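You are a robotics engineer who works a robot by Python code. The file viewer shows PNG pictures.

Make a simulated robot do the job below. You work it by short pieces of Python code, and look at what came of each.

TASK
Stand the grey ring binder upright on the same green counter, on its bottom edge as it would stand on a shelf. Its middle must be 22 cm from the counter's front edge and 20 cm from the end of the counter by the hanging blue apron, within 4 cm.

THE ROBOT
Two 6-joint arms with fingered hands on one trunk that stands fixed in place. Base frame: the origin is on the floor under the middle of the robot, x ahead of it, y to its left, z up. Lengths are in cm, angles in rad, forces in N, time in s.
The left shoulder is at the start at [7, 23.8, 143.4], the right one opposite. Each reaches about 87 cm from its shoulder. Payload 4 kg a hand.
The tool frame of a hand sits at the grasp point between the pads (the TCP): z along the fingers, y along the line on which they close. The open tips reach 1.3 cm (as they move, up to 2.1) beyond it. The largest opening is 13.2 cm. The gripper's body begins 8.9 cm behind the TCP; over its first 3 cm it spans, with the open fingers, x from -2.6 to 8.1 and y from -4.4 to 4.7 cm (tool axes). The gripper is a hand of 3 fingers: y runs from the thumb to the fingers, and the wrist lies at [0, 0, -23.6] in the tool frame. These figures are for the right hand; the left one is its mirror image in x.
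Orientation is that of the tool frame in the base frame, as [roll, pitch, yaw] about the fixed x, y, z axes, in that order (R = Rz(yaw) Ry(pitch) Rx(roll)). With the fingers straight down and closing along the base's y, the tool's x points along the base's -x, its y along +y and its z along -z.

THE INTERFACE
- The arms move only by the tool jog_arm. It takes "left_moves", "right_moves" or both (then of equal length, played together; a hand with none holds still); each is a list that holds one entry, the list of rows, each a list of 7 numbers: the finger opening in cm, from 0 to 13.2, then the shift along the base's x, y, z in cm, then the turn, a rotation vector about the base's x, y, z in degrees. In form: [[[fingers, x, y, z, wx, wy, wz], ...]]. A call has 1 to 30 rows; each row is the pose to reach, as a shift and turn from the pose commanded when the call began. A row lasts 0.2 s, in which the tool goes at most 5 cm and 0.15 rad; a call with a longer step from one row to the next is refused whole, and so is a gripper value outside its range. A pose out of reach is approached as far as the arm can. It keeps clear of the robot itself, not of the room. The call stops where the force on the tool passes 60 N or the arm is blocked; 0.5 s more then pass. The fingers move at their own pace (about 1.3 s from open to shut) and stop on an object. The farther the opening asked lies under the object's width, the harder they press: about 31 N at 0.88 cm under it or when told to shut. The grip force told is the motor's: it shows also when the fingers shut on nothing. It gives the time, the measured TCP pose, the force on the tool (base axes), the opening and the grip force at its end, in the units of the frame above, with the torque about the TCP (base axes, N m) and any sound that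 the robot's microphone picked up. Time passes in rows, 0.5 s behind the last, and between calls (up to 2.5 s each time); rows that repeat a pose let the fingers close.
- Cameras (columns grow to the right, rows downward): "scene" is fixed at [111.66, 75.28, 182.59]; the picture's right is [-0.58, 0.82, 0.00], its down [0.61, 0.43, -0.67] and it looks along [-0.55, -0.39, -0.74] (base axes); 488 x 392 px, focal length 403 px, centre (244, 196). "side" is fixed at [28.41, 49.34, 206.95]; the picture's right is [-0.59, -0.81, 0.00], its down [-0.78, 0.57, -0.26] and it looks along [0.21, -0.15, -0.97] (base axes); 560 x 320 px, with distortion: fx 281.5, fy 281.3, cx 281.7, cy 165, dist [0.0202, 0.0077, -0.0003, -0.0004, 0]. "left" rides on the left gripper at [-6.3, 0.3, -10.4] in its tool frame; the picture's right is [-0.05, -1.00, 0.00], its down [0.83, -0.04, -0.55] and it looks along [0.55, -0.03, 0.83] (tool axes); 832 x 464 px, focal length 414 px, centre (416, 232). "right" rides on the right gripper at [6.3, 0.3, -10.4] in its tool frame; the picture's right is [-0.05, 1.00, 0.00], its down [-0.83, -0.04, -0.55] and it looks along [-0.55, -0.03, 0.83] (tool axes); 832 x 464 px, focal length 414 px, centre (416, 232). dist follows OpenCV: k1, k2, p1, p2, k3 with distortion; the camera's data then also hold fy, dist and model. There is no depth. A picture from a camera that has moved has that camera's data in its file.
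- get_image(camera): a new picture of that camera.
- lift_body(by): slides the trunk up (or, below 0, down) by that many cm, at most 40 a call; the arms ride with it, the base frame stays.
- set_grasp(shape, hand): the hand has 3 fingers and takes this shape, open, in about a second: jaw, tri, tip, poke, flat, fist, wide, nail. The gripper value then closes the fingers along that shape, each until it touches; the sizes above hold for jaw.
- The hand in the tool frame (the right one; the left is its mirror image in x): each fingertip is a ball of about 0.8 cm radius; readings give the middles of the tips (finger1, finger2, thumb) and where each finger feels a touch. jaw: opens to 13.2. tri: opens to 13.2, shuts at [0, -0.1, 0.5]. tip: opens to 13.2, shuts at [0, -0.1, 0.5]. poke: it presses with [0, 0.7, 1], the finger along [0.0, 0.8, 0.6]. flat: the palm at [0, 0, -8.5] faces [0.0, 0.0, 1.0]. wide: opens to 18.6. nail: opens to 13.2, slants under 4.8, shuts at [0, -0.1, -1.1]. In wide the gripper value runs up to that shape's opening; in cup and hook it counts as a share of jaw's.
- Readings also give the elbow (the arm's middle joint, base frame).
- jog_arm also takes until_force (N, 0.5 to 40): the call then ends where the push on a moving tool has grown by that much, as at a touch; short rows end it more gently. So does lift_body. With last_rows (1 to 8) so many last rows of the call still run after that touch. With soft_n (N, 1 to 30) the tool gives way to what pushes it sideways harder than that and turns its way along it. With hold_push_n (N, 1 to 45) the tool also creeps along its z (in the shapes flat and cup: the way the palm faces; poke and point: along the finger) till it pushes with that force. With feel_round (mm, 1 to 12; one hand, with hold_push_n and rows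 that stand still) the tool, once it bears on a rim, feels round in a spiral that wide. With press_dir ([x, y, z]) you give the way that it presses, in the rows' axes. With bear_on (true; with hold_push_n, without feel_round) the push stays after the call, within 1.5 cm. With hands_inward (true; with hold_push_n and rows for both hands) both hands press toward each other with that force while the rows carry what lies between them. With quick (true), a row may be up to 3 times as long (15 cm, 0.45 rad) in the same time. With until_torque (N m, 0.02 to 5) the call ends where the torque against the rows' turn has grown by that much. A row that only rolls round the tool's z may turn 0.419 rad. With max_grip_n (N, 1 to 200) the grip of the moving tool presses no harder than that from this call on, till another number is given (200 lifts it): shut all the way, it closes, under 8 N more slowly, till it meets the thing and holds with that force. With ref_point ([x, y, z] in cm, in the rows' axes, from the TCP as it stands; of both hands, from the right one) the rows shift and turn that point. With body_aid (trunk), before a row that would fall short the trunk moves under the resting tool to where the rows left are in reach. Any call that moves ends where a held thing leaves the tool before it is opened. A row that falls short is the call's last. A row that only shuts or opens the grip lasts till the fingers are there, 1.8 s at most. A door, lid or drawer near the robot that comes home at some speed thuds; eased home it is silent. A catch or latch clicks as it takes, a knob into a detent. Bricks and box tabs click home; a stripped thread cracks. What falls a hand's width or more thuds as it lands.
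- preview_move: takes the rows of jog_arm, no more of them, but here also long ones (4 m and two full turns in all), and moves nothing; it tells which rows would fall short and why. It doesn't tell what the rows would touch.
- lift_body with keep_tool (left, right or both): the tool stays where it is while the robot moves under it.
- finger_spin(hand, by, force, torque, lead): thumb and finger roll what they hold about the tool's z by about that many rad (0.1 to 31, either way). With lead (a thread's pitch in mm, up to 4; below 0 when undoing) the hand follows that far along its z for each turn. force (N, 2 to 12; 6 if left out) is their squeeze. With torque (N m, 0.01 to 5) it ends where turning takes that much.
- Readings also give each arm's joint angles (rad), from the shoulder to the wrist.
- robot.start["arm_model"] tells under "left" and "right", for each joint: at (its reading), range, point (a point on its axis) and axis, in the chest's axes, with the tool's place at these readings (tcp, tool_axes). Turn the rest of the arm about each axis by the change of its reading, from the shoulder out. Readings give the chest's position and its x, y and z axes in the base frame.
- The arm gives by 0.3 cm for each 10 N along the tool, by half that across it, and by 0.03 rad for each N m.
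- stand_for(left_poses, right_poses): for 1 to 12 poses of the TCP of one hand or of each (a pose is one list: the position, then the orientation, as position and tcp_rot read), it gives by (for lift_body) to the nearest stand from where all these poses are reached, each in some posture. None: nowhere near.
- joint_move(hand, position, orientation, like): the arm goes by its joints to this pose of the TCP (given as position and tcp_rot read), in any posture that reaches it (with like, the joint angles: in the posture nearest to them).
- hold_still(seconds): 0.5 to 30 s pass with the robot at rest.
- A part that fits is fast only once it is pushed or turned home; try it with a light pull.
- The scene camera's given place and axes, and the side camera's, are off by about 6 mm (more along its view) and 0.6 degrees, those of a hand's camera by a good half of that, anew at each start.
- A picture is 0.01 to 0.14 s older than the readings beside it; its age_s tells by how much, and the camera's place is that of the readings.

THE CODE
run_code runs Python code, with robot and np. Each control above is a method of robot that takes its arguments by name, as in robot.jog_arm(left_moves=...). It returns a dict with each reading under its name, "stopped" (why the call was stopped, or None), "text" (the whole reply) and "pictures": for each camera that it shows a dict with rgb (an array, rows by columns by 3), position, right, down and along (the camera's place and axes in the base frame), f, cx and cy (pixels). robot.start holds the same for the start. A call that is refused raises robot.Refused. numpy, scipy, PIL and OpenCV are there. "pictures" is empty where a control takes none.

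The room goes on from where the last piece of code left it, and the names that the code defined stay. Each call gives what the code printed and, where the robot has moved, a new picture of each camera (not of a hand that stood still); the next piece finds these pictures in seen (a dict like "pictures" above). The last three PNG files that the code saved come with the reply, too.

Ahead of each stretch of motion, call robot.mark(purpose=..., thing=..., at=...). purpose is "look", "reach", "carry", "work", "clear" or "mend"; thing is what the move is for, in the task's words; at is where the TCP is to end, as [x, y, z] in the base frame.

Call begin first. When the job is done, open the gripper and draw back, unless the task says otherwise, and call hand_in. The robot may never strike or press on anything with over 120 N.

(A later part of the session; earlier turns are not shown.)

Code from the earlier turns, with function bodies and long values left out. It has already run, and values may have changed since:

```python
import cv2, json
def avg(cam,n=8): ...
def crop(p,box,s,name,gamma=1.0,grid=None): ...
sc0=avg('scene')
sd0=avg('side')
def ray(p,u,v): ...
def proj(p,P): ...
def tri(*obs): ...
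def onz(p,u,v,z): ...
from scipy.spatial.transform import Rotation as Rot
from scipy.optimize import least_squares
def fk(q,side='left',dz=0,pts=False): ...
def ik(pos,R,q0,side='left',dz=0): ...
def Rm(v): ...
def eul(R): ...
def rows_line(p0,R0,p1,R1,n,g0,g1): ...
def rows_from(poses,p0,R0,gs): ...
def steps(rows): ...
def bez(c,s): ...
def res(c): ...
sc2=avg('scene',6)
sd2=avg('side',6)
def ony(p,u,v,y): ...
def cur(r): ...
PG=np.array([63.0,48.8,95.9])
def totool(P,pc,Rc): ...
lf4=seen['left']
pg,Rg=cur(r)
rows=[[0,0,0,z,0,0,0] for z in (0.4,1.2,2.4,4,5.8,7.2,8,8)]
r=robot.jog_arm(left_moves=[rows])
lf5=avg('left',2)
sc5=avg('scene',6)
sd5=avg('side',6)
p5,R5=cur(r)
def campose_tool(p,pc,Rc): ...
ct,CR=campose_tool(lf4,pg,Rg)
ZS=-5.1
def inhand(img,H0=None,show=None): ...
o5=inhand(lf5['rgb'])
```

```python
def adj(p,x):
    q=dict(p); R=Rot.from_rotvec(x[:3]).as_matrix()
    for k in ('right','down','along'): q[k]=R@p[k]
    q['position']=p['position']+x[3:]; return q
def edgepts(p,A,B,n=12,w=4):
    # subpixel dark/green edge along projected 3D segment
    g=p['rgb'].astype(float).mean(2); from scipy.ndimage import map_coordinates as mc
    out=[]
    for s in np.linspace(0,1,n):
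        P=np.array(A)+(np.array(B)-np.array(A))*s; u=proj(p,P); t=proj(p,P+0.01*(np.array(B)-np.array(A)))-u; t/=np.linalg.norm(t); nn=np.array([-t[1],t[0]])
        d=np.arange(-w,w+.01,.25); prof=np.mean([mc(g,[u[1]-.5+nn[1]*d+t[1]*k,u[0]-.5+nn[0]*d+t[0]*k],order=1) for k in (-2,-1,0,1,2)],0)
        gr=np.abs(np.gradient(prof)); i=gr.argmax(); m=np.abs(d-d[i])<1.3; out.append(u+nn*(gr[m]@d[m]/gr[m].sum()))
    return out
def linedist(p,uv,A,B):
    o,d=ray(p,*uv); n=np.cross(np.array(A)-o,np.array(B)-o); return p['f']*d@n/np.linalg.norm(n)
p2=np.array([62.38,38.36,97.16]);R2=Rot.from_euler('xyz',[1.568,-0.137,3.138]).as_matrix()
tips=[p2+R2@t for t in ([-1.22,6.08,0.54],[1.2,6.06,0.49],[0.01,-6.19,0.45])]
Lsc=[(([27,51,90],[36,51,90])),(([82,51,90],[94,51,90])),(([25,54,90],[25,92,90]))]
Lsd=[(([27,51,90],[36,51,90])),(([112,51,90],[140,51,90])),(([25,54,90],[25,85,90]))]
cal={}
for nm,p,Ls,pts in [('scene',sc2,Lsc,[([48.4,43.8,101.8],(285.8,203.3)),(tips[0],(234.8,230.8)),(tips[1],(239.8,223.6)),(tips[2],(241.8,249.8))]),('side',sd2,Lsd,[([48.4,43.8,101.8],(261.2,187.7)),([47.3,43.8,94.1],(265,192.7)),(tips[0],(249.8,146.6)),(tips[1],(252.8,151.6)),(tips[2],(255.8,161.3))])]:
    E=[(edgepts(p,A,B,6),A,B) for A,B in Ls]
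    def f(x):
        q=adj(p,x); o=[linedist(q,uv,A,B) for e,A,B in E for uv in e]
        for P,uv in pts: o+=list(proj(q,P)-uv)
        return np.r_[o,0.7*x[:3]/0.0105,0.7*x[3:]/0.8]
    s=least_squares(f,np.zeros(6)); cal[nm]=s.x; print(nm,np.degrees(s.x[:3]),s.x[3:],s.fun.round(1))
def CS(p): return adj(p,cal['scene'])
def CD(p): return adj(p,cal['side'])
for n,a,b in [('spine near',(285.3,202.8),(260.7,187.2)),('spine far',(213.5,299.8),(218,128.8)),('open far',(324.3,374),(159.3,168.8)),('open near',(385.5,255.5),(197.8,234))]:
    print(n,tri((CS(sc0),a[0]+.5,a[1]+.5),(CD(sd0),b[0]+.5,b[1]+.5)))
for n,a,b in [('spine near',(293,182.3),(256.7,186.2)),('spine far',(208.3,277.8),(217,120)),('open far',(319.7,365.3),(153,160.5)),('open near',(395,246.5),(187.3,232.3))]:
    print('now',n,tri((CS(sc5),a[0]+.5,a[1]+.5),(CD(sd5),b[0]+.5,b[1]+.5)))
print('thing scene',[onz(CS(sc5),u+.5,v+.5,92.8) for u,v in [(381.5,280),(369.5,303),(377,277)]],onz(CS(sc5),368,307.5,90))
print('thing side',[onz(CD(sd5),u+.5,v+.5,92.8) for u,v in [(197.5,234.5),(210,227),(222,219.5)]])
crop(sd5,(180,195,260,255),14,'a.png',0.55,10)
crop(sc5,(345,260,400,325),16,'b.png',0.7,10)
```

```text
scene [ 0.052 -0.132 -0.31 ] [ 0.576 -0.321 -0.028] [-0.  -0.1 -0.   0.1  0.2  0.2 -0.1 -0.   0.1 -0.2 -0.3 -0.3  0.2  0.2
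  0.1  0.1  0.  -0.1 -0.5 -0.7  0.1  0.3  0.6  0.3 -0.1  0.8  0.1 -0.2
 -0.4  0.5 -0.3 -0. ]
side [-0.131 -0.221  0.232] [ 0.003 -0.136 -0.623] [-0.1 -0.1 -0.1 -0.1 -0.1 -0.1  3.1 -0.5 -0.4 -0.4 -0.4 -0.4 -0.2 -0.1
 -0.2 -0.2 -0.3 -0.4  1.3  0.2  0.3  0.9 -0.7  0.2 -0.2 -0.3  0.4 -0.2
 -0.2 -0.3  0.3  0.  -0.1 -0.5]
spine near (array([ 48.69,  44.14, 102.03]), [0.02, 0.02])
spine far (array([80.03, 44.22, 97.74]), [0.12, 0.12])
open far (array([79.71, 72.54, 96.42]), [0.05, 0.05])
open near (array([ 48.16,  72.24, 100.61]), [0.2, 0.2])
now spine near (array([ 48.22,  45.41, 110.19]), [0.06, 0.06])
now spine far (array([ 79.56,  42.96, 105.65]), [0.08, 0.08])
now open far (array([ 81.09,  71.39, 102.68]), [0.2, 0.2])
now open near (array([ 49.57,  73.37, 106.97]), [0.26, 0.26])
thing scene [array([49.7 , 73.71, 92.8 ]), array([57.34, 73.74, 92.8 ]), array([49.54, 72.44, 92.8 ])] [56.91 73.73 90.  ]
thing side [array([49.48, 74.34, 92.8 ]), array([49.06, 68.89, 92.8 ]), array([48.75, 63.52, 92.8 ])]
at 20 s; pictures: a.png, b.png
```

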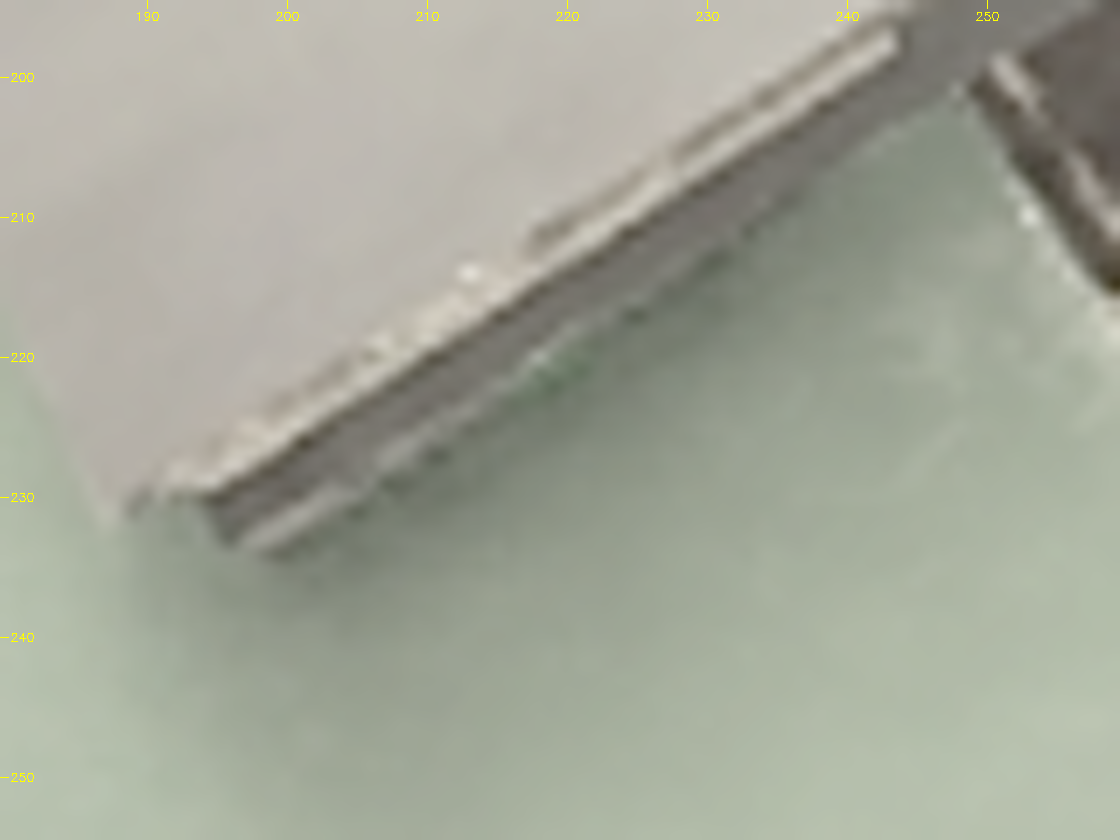

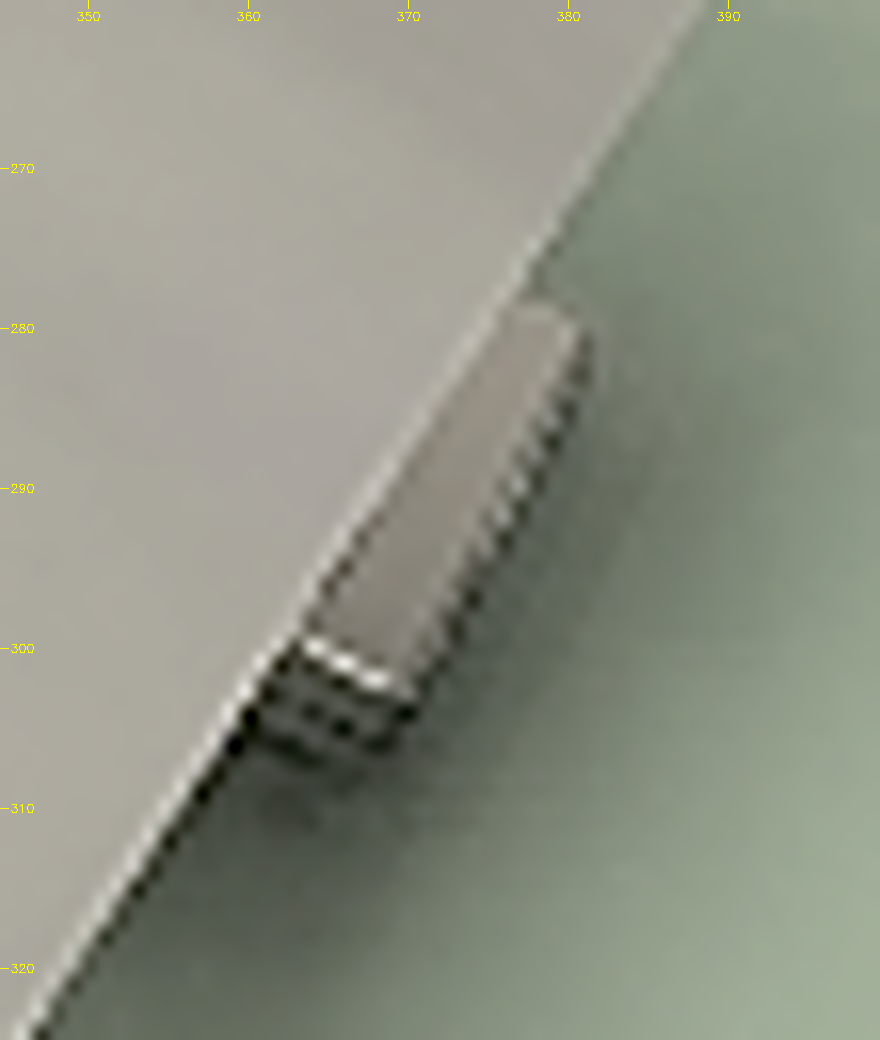

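```python
# binder frame: origin F = bottom corner of lower cover at the open side; ex bottom->top, ey spine->open side, ez lower->upper cover
RB0=Rm([0,7.4,0]); F0=np.array([47.35,72.25,94.1])
BC=np.array([[0,0,0],[0,-28.35,0],[31.7,0,0],[31.7,-28.35,0],[0,0,6.55],[0,-28.35,7.75],[31.7,0,6.55],[31.7,-28.35,7.75]])
RBt0=Rg.T@RB0; Ft0=Rg.T@(F0-pg)
def held(x):
    D=Rot.from_rotvec(x[:3]).as_matrix(); return D@RBt0, D@Ft0+x[3:]
RBt,Ft=held((o5[0]+o5[1])/2)
print((p5+(R5@(RBt@BC.T+Ft[:,None])).T).round(1))
RBn=R5@RBt; Fn=p5+R5@Ft
def RBof(phi,psi,yaw=0): return Rm([0,0,yaw])@Rm([-psi,0,0])@Rm([0,-phi,0])
def hand(F,RB,RBt,Ft):
    R=RB@RBt.T; return np.array(F)-R@Ft,R
TH=np.array([[x,y,92.8] for x in (49.2,57.4) for y in (54,64,73.9)])
def report(seq,RBt,Ft,q):
    for F,RB in seq:
        p,R=hand(F,RB,RBt,Ft); q,e=ik(p,R,q,dz=-26); P=fk(q,dz=-26,pts=True)[2]
        loc=(TH-F)@RB; ins=(loc[:,0]>-1)&(loc[:,1]<1)&(loc[:,1]>-29)
        cs=F+BC@RB.T
        print('F',np.round(F,1),'Nz',cs[1,2].round(1),'minz',cs[:,2].min().round(1),'case',(-loc[ins,2]).min().round(1) if ins.any() else None,'tcp',p.round(1),'knuckle',(p+R@[0,-7.1,-5]).round(1),'q',q.round(2),round(e,2),'elb',P[3].round(0))
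F1=np.array([40,87.1,89.4])
from scipy.spatial.transform import Slerp
sl=Slerp([0,1],Rot.from_matrix([RBn,RBof(9,14)]))
seq=[]
n=14
for i in range(1,n+1):
    t=i/n; sm=lambda t:(lambda u:u*u*(3-2*u))(min(1,max(0,t)))
    a=sm(t/0.92); F=Fn+(F1-Fn)*np.array([a,a,sm((t-0.15)/0.85)])
    seq.append((F,sl(sm((t-0.1)/0.9*0.9)/sm(0.9)).as_matrix()))
for ph,ps in [(11.5,13.3),(14.5,12.4),(17.5,11.5),(20,10.8)]: seq.append((F1,RBof(ph,ps)))
report(seq,RBt,Ft,np.array(r['left_joint angles']))
rows=rows_from([hand(F,RB,RBt,Ft) for F,RB in seq],p5,R5,[0]*len(seq)); print(steps(rows))
print(robot.preview_move(left_moves=[rows])['text'])
print('later'); report([(np.array([x,87.1,89.5]),RBof(ph,ps)) for x,ph,ps in [(40,35,7),(40,50,4),(40,70,3),(42,85,3),(47.3,90,2),(47.3,90,0)]],RBt,Ft,np.array(r['left_joint angles']))
```

```text
[[ 48.7  72.9 100.1]
 [ 46.7  44.7 102.3]
 [ 80.   70.5  95.9]
 [ 78.1  42.3  98.1]
 [ 49.6  73.4 106.6]
 [ 47.8  45.3 110. ]
 [ 80.9  70.9 102.4]
 [ 79.1  42.8 105.8]]
F [ 48.5  73.2 100.1] Nz 102.3 minz 95.9 case 6.6 tcp [ 62.7  49.  103.9] knuckle [61.8 43.9 96.9] q [ 0.78  0.03  0.    1.11 -1.54 -1.56  1.13] 0.0 elb [32. 25. 97.]
F [ 48.1  73.9 100.1] Nz 102.3 minz 96.0 case 6.6 tcp [ 62.3  49.7 103.9] knuckle [61.4 44.6 96.9] q [ 0.77  0.05  0.    1.13 -1.52 -1.55  1.12] 0.0 elb [31. 25. 97.]
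F [47.5 74.9 99.9] Nz 102.3 minz 96.1 case 5.9 tcp [ 61.7  50.8 104. ] knuckle [60.9 45.7 97. ] q [ 0.75  0.07  0.    1.16 -1.5  -1.55  1.11] 0.0 elb [31. 26. 96.]
F [46.7 76.2 99.4] Nz 102.0 minz 96.1 case 5.5 tcp [ 61.   52.2 103.9] knuckle [60.3 47.1 97. ] q [ 0.74  0.1   0.    1.19 -1.46 -1.55  1.11] 0.0 elb [31. 27. 96.]
F [45.8 77.7 98.5] Nz 101.5 minz 95.9 case 5.0 tcp [ 60.2  53.9 103.7] knuckle [59.7 48.6 96.8] q [ 0.72  0.14  0.    1.22 -1.41 -1.55  1.12] 0.0 elb [30. 28. 96.]
F [44.8 79.3 97.4] Nz 100.8 minz 95.6 case 4.4 tcp [ 59.3  55.7 103.3] knuckle [59.1 50.4 96.5] q [ 0.7   0.19  0.    1.25 -1.35 -1.56  1.13] 0.0 elb [30. 30. 95.]
F [43.8 80.9 96.2] Nz 100.0 minz 95.3 case 3.8 tcp [ 58.4  57.7 102.9] knuckle [58.4 52.2 96.2] q [ 0.68  0.23  0.    1.27 -1.29 -1.56  1.16] 0.0 elb [29. 31. 95.]
F [42.8 82.5 94.8] Nz 99.2 minz 94.8 case 3.3 tcp [ 57.5  59.6 102.5] knuckle [57.8 54.  95.8] q [ 0.67  0.28  0.    1.28 -1.23 -1.57  1.18] 0.0 elb [28. 33. 95.]
F [41.9 84.  93.5] Nz 98.3 minz 93.5 case 2.6 tcp [ 56.6  61.4 102. ] knuckle [57.2 55.7 95.5] q [ 0.65  0.33  0.    1.29 -1.17 -1.58  1.21] 0.0 elb [28. 34. 95.]
F [41.1 85.3 92.2] Nz 97.6 minz 92.2 case 2.1 tcp [ 55.8  63.  101.6] knuckle [56.6 57.2 95.2] q [ 0.64  0.37  0.    1.3  -1.11 -1.58  1.25] 0.0 elb [27. 35. 95.]
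F [40.5 86.3 91.1] Nz 96.9 minz 91.1 case 1.7 tcp [ 55.2  64.4 101.3] knuckle [56.3 58.4 95.1] q [ 0.63  0.41  0.    1.3  -1.06 -1.59  1.28] 0.0 elb [27. 37. 96.]
F [40.1 86.9 90.2] Nz 96.5 minz 90.2 case 1.4 tcp [ 54.8  65.3 101.1] knuckle [56.1 59.3 95. ] q [ 0.63  0.43  0.    1.3  -1.02 -1.59  1.3 ] 0.0 elb [27. 37. 96.]
F [40.  87.1 89.6] Nz 96.2 minz 89.6 case 1.3 tcp [ 54.6  65.8 101.1] knuckle [56.1 59.7 95.1] q [ 0.64  0.45  0.    1.29 -1.   -1.6   1.32] 0.0 elb [27. 38. 96.]
F [40.  87.1 89.4] Nz 96.3 minz 89.4 case 1.3 tcp [ 54.6  66.  101.3] knuckle [56.1 59.8 95.3] q [ 0.64  0.45  0.    1.29 -0.99 -1.6   1.33] 0.0 elb [27. 38. 96.]
F [40.  87.1 89.4] Nz 95.9 minz 89.4 case 1.6 tcp [ 54.3  66.  101.6] knuckle [56.2 59.9 95.7] q [ 0.64  0.46  0.    1.31 -0.99 -1.61  1.36] 0.0 elb [27. 38. 96.]
F [40.  87.1 89.4] Nz 95.5 minz 89.4 case 1.8 tcp [ 53.9  65.9 102. ] knuckle [56.1 60.  96.1] q [ 0.63  0.46  0.    1.33 -1.   -1.62  1.41] 0.0 elb [26. 38. 96.]
F [40.  87.1 89.4] Nz 95.1 minz 89.4 case 2.1 tcp [ 53.5  65.9 102.4] knuckle [56.1 60.1 96.5] q [ 0.61  0.47  0.    1.35 -1.   -1.62  1.45] 0.0 elb [26. 38. 96.]
F [40.  87.1 89.4] Nz 94.7 minz 89.4 case 2.3 tcp [ 53.1  65.8 102.7] knuckle [56.  60.1 96.8] q [ 0.6   0.47  0.    1.37 -1.   -1.63  1.49] 0.0 elb [26. 38. 96.]
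(np.float64(2.18), np.float64(0.055))
every row is in reach
left fingertips at the last pose, as now bent (base frame): [[52.8, 67.1, 106.8], [50.6, 66.8, 106.0], [54.7, 65.7, 98.4]]
later
F [40.  87.1 89.5] Nz 93.0 minz 89.5 case 3.9 tcp [ 50.3  65.4 104.4] knuckle [54.9 60.2 99.2] q [ 0.52  0.52  0.    1.52 -0.99 -1.69  1.71] 0.0 elb [23. 40. 95.]
F [40.  87.1 89.5] Nz 91.5 minz 89.5 case 5.5 tcp [ 46.8  64.8 105.5] knuckle [ 52.7  59.9 101.4] q [ 0.41  0.6   0.    1.69 -0.95 -1.77  1.95] 0.0 elb [20. 42. 94.]
F [40.  87.1 89.5] Nz 91.0 minz 89.5 case 7.8 tcp [ 41.5  64.6 106.5] knuckle [ 48.6  59.9 104.6] q [ 0.22  0.81  0.    1.92 -0.74 -1.95  2.34] 0.0 elb [15. 47. 97.]
F [42.  87.1 89.5] Nz 91.0 minz 89.5 case 6.9 tcp [ 39.3  64.6 106.4] knuckle [ 46.7  60.  106.4] q [ 0.13  0.92  0.    1.99 -0.61 -2.01  2.69] 0.68 elb [13. 49. 99.]
F [47.3 87.1 89.5] Nz 90.5 minz 89.5 case 1.9 tcp [ 43.3  64.3 105.7] knuckle [ 50.7  59.8 106.3] q [ 0.26  0.73  0.    1.88 -0.79 -1.88  2.67] 0.0 elb [16. 45. 95.]
F [47.3 87.1 89.5] Nz 89.5 minz 89.5 case 1.9 tcp [ 43.3  63.7 104.9] knuckle [ 50.7  59.2 105.3] q [ 0.24  0.7   0.    1.87 -0.86 -1.85  2.69] 0.0 elb [16. 44. 94.]
at 20 s; pictures: scene, side
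```

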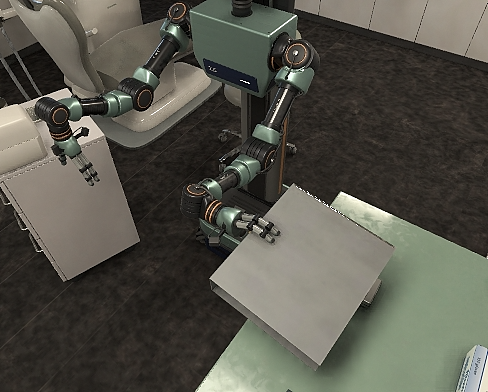

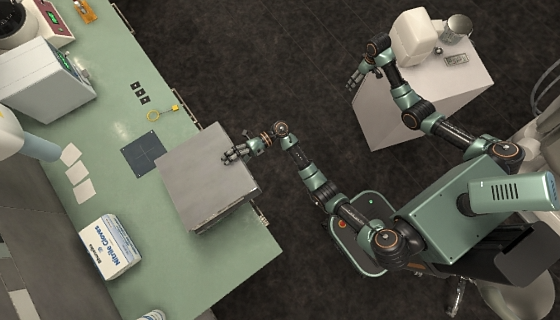

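```python
pe,Re=hand(*seq[-1],RBt,Ft)
robot.mark(purpose="carry",thing="grey ring binder",at=pe.round(1).tolist())
r=robot.jog_arm(left_moves=[rows]); print(r['text'])
```

```text
t: 23.8
left_position: [53.29, 66.02, 102.77]
left_tcp_rot: [1.72, 0.321, -3.008]
left_force: [-0.2, -0.9, -7.7]
left_wrist_torque: [-0.67, 0.7, -0.32]
left_finger_gap: 7.21
left_finger_force: 30.8
left_shape: jaw
left_fingertips: [[-1.23, 4.08, 0.57], [1.24, 4.62, 0.63], [-0.03, -4.69, 0.37]]
left_touch: [[-0.96, 3.67, 0.46], [1.32, 4.07, 0.39], [-0.11, -4.26, 0.4]]
left_joint angles: [0.586, 0.482, 0.0, 1.398, -1.005, -1.627, 1.471]
left_elbow: [25.32, 38.63, 95.64]
right_position: [65.72, -23.76, 90.07]
right_tcp_rot: [-3.137, -0.001, 3.141]
right_force: [-0.2, 0.6, -0.7]
right_wrist_torque: [-0.03, 0.0, 0.0]
right_finger_gap: 13.2
right_finger_force: 0.1
right_shape: jaw
right_fingertips: [[1.17, 7.4, 0.57], [-1.23, 7.37, 0.49], [0.02, -7.5, 0.5]]
right_joint angles: [1.002, 0.0, 0.0, 1.018, -0.002, -2.016, -1.571]
right_elbow: [35.52, -24.02, 102.85]
left joints allow a turn about the tool's z of: [4.363, -1.396]
trunk travel left (down, up): [-62.0, 32.0]
chest position: [0.59, 0.2, 117.76]
chest axes: [[1.0, -0.0001, -0.0044], [0.0001, 1.0, -0.0017], [0.0044, 0.0017, 1.0]]
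at 24 s; pictures: scene, left, side
```

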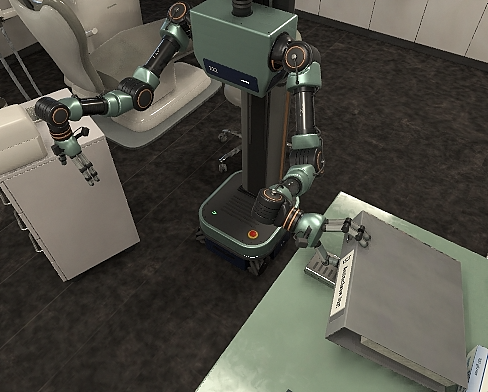

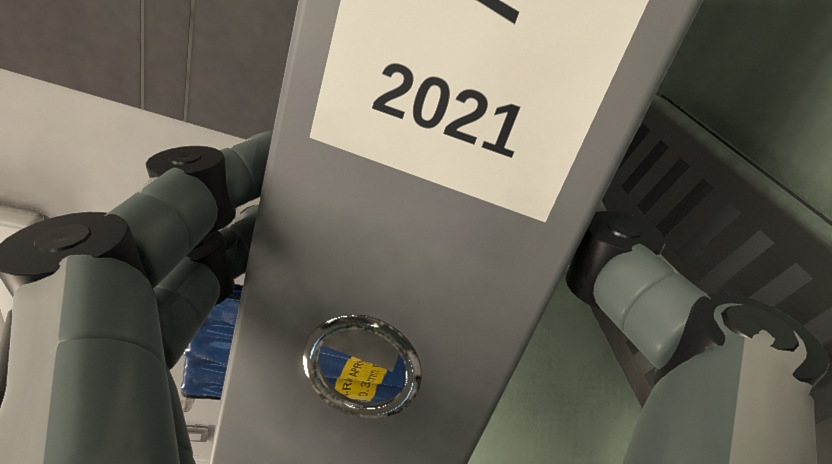

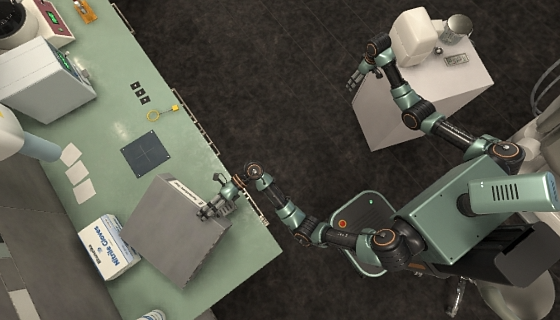

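```python
lf6=avg('left',2); sc6=avg('scene',6); sd6=avg('side',6)
p6,R6=cur(r)
crop(sc6,(280,180,488,392),6,'a.png',0.7,10)
crop(sd6,(70,155,260,310),7,'b.png',0.7,10)
crop(lf6,(0,0,832,464),2,'c.png',0.7,40)
```

```text
at 24 s; pictures: a.png, b.png, c.png
```

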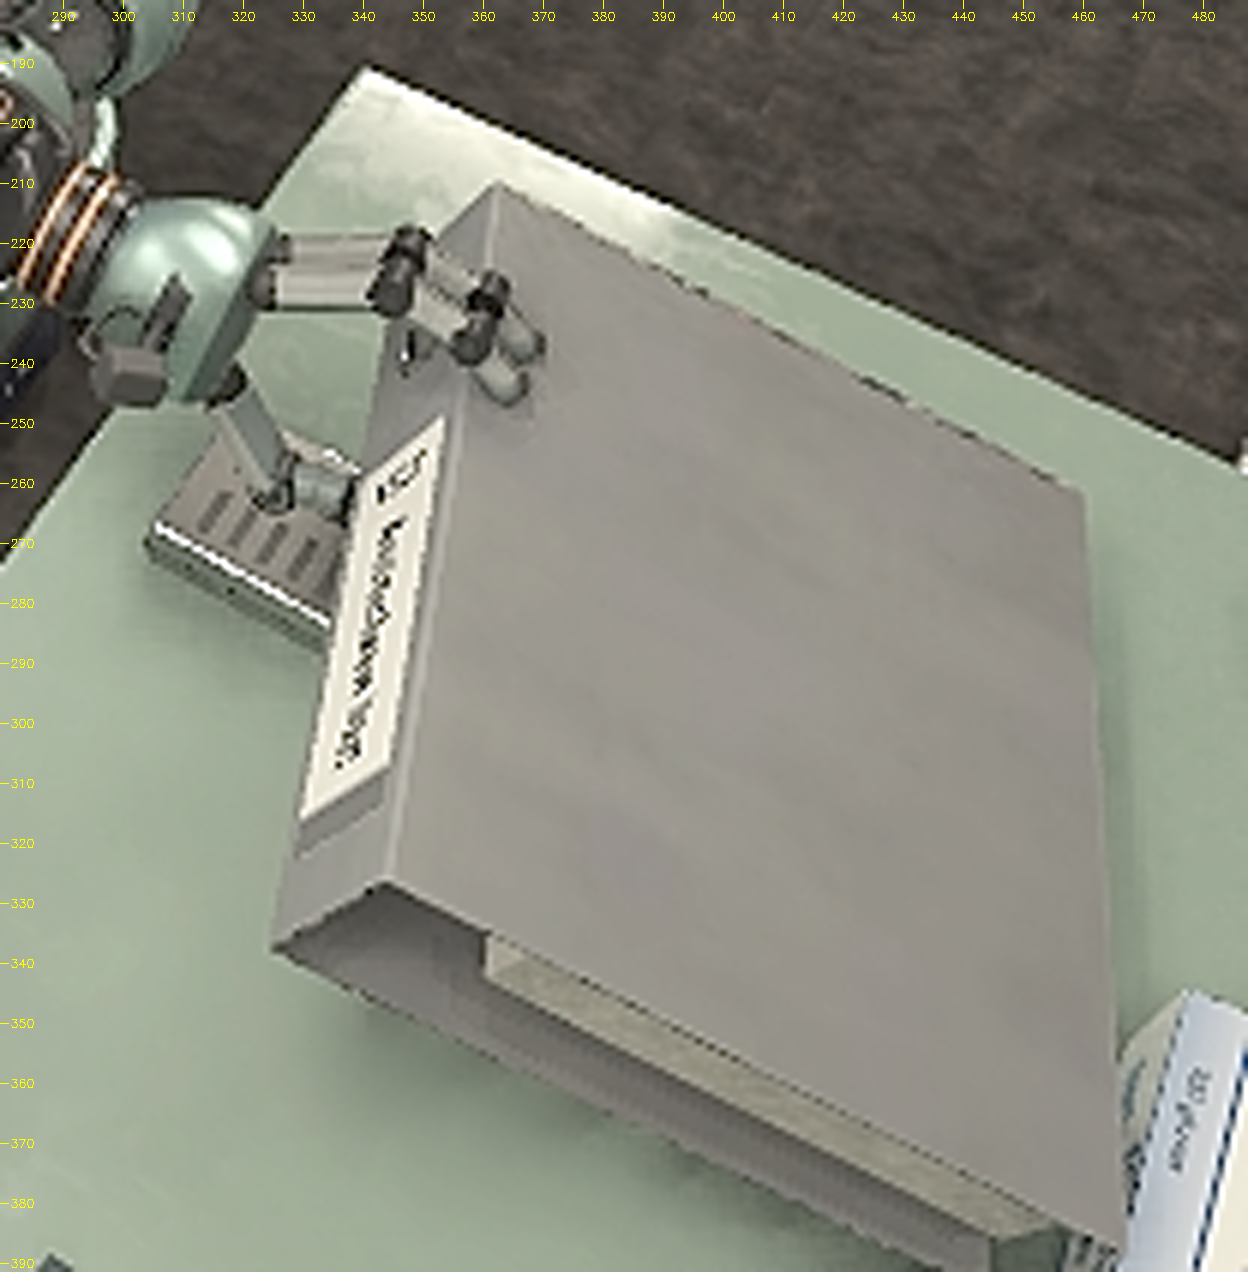

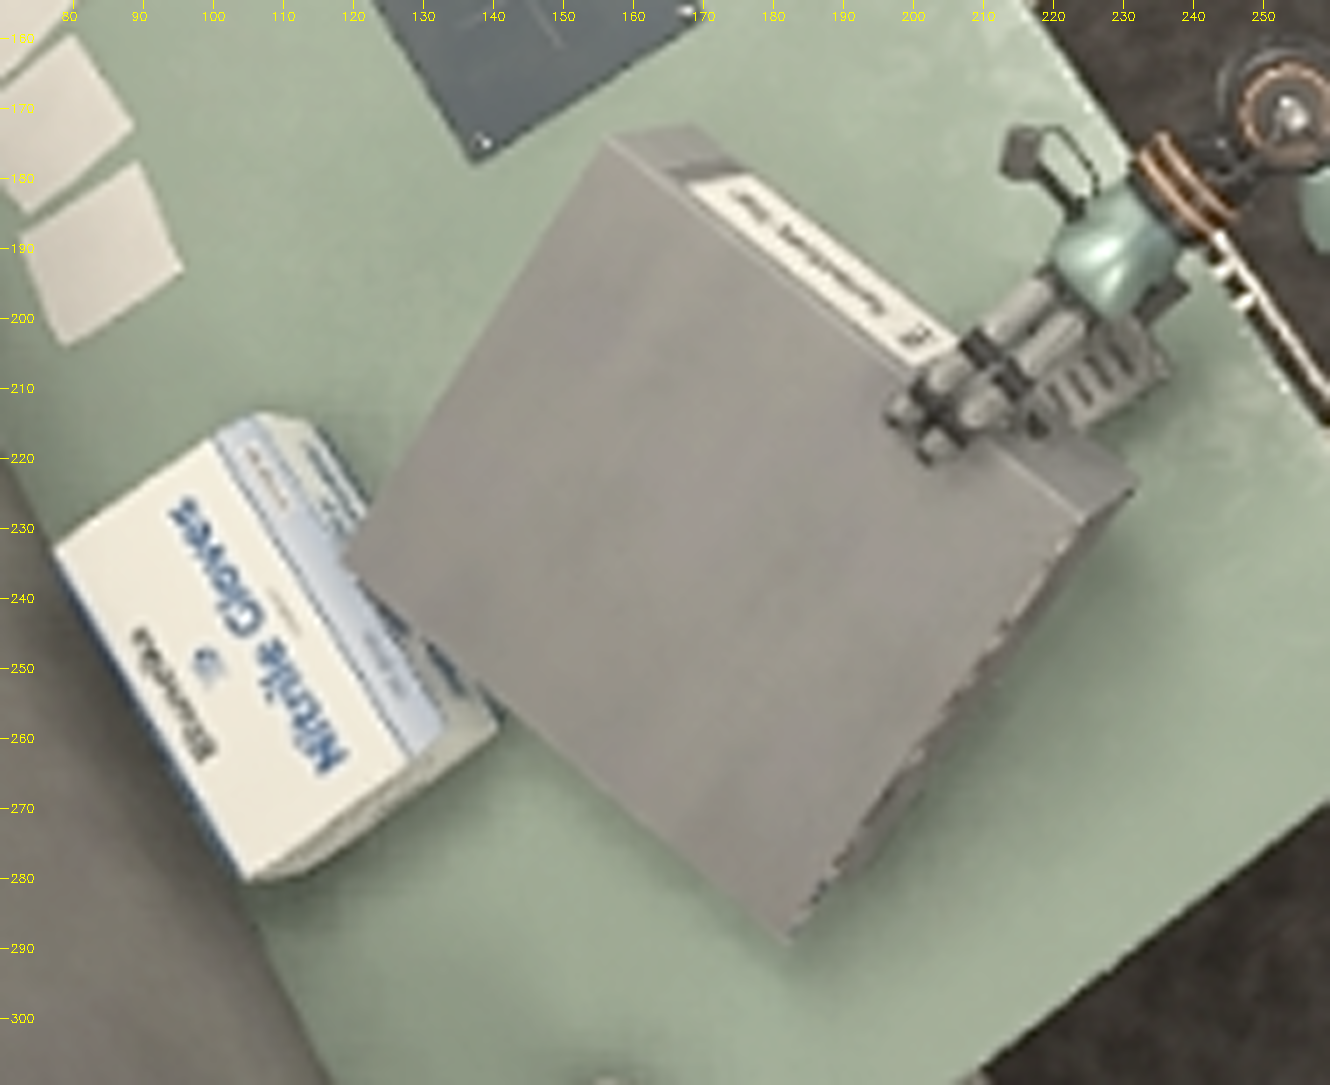

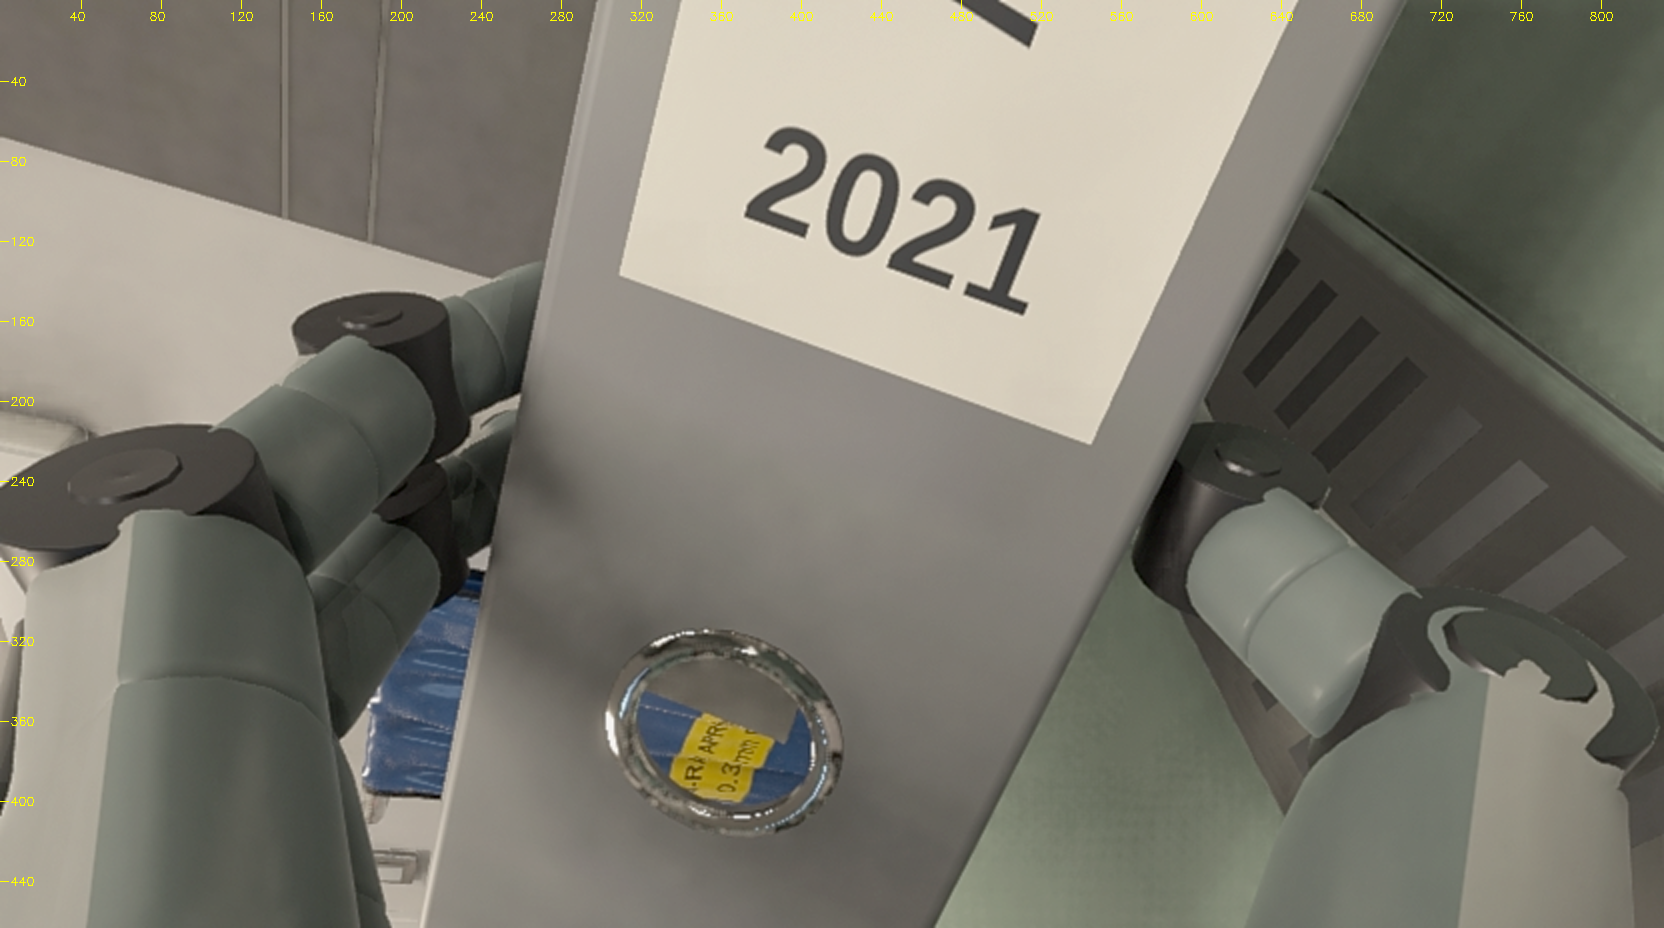

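```python
# corners: 0 F(low,open,bottom) 1 low,spine,bottom 2 low,open,top 3 low,spine,top 4..7 the same on the upper cover
LAB={'u':np.array([12.35,-28.35,6.75]),'l':np.array([12.35,-28.35,1.0])}
print('label in binder frame',(np.array([60.45,43.8,99.3])-F0)@RB0,(np.array([59.5,43.8,93.55])-F0)@RB0)
def fitB(obs,F,RB,verbose=True):
    def f(x):
        R=Rot.from_rotvec(x[:3]).as_matrix()@RB
        return np.concatenate([w*(proj(p,F+x[3:]+R@P)-np.array(uv)-.5) for p,P,uv,w in obs])
    s=least_squares(f,np.zeros(6)); R=Rot.from_rotvec(s.x[:3]).as_matrix()@RB
    if verbose: print('res',s.fun.round(1)); print((F+s.x[3:]+BC@R.T).round(1)); print('axes',R.T)
    return F+s.x[3:],R
a,b=CS(sc6),CD(sd6)
obs=[(a,BC[5],(362.5,210),1),(a,BC[7],(344,326),1),(a,BC[3],(324.3,337.5),1),(a,BC[4],(460.3,261.5),1),(a,BC[6],(467,388),1),
     (b,BC[5],(224,228.5),1),(b,BC[1],(232,223),1),(b,BC[7],(156.5,174),1),(b,BC[3],(168.5,172),1),(b,BC[6],(118,234),1),(b,BC[4],(182,289.3),1)]
F6,RB6=fitB(obs,F1,RBof(20,10))
print('tcp in binder',(p6-F6)@RB6, 'touch',[((p6+R6@np.array(t)-F6)@RB6).round(1) for t in r['left_touch']])
print('rel rot (tool)',Rot.from_matrix(R6.T@RB6@RBt0.T).as_rotvec(degrees=True))
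print('label px',proj(lf6,F6+RB6@LAB['u']),proj(lf6,F6+RB6@LAB['l']),'seen (309,137) (545,221)')
print('case',[onz(a,u+.5,v+.5,92.8) for u,v in [(304.5,267.5),(334,284),(336,255.5)]],[onz(b,u+.5,v+.5,92.8) for u,v in [(237,207.5),(224,216)]])
print('case on binder',((TH-F6)@RB6).round(1))
print('gloves',onz(b,141.5,258.5,90),onz(b,114,215,90),onz(CD(sd0),141.5,258,90), tri((a,478,345),(b,133,258.5)))
```

```text
label in binder frame [ 12.321 -28.45    6.844] [ 12.12  -28.45    1.019]
res [ 0.3 -0.6  0.1 -0.2  1.   0.5 -0.2  0.1  0.1  0.5  0.6 -0.5  0.5  0.
  0.2 -0.7  0.6  0.3  0.1 -0.1 -0.3 -0.4]
[[ 36.7  85.9  90.1]
 [ 44.2  60.2  99.3]
 [ 67.   95.1  90.9]
 [ 74.5  69.4 100.1]
 [ 35.9  87.9  96.2]
 [ 43.3  62.6 106.6]
 [ 66.2  97.1  97.1]
 [ 73.6  71.8 107.5]]
axes [[ 0.957  0.29   0.026]
 [-0.267  0.907 -0.326]
 [-0.118  0.305  0.945]]
tcp in binder [ 10.444 -26.647   3.966] touch [array([ 10.5, -26.9,   7.8]), array([  8.2, -26.5,   7.6]), array([ 11.7, -25.8,  -0. ])]
rel rot (tool) [ 8.552 12.633 13.936]
label px [319.948 119.097] [549.506 199.078] seen (309,137) (545,221)
case [array([57.58, 56.01, 92.8 ]), array([57.56, 64.4 , 92.8 ]), array([49.6 , 61.04, 92.8 ])] [array([49.24, 56.1 , 92.8 ]), array([49.45, 62.14, 92.8 ])]
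case on binder [[  2.8 -33.2  -8.6]
 [  5.7 -24.1  -5.6]
 [  8.6 -15.2  -2.6]
 [ 10.6 -35.4  -9.6]
 [ 13.5 -26.3  -6.6]
 [ 16.4 -17.3  -3.5]]
gloves [55.24 97.28 90.  ] [76.62 98.23 90.  ] [55.41 97.19 90.  ] (array([55.52, 96.84, 96.73]), [0.14, 0.14])
at 24 s; pictures: none, as the robot has not moved
```

```python
robot.mark(purpose="mend",thing="grey ring binder",at=p6.round(1).tolist())
w=np.array([-3.3,3.6,-1.9])
rows=[[0,0,0,0]+list(w*s) for s in (0.25,0.55,0.85,1,1,1)]
r=robot.jog_arm(left_moves=[rows]); print(r['text'])
```

```text
t: 25.9
left_position: [53.0, 65.98, 102.88]
left_tcp_rot: [1.76, 0.279, -3.011]
left_force: [-1.0, 0.8, -4.5]
left_mean force: [0.24, 0.26, -5.91]
left_wrist_torque: [0.03, 0.35, -0.05]
left_finger_gap: 7.16
left_finger_force: 31.0
left_shape: jaw
left_fingertips: [[-1.23, 4.08, 0.57], [1.24, 4.62, 0.63], [-0.03, -4.69, 0.37]]
left_touch: [[-1.12, 3.61, 0.46], [1.15, 4.08, 0.41], [-0.15, -4.21, 0.4]]
left_joint angles: [0.588, 0.494, 0.0, 1.424, -0.953, -1.649, 1.408]
left_elbow: [25.11, 39.09, 95.96]
right_position: [65.7, -23.77, 90.08]
right_tcp_rot: [-3.137, -0.001, 3.141]
right_force: [-0.2, 0.1, -0.2]
right_mean force: [-0.07, 0.02, 0.09]
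right_wrist_torque: [0.01, 0.03, -0.04]
right_finger_gap: 13.2
right_finger_force: 0.0
right_shape: jaw
right_fingertips: [[1.17, 7.4, 0.57], [-1.23, 7.37, 0.49], [0.02, -7.5, 0.5]]
right_joint angles: [1.002, 0.0, 0.0, 1.016, -0.002, -2.016, -1.571]
right_elbow: [35.63, -23.62, 102.67]
left joints allow a turn about the tool's z of: [4.363, -1.571]
trunk travel left (down, up): [-62.0, 32.0]
chest position: [0.55, 0.18, 117.76]
chest axes: [[1.0, 0.0001, -0.004], [-0.0001, 1.0, -0.0015], [0.004, 0.0015, 1.0]]
at 26 s; pictures: scene, side
```

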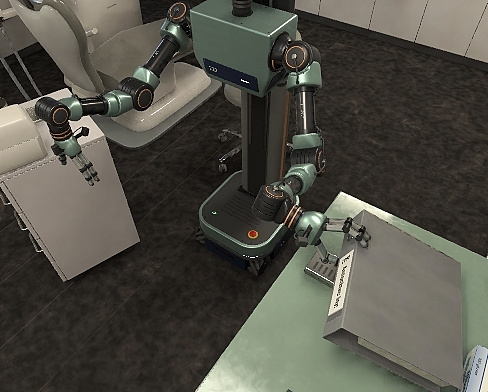

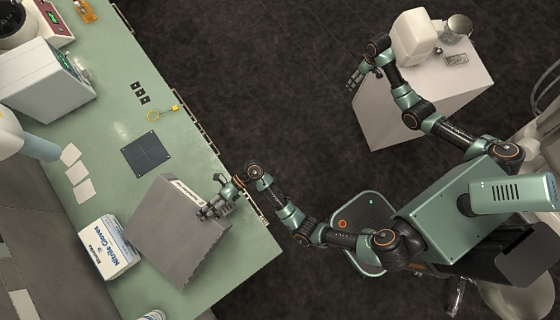

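```python
lf7=avg('left',2); sc7=avg('scene',6); sd7=avg('side',6)
p7,R7=cur(r)
crop(sc7,(280,180,488,392),6,'a.png',0.7,10)
crop(sd7,(70,155,260,310),7,'b.png',0.7,10)
crop(lf7,(0,0,832,464),2,'c.png',0.7,40)
```

```text
at 26 s; pictures: a.png, b.png, c.png
```

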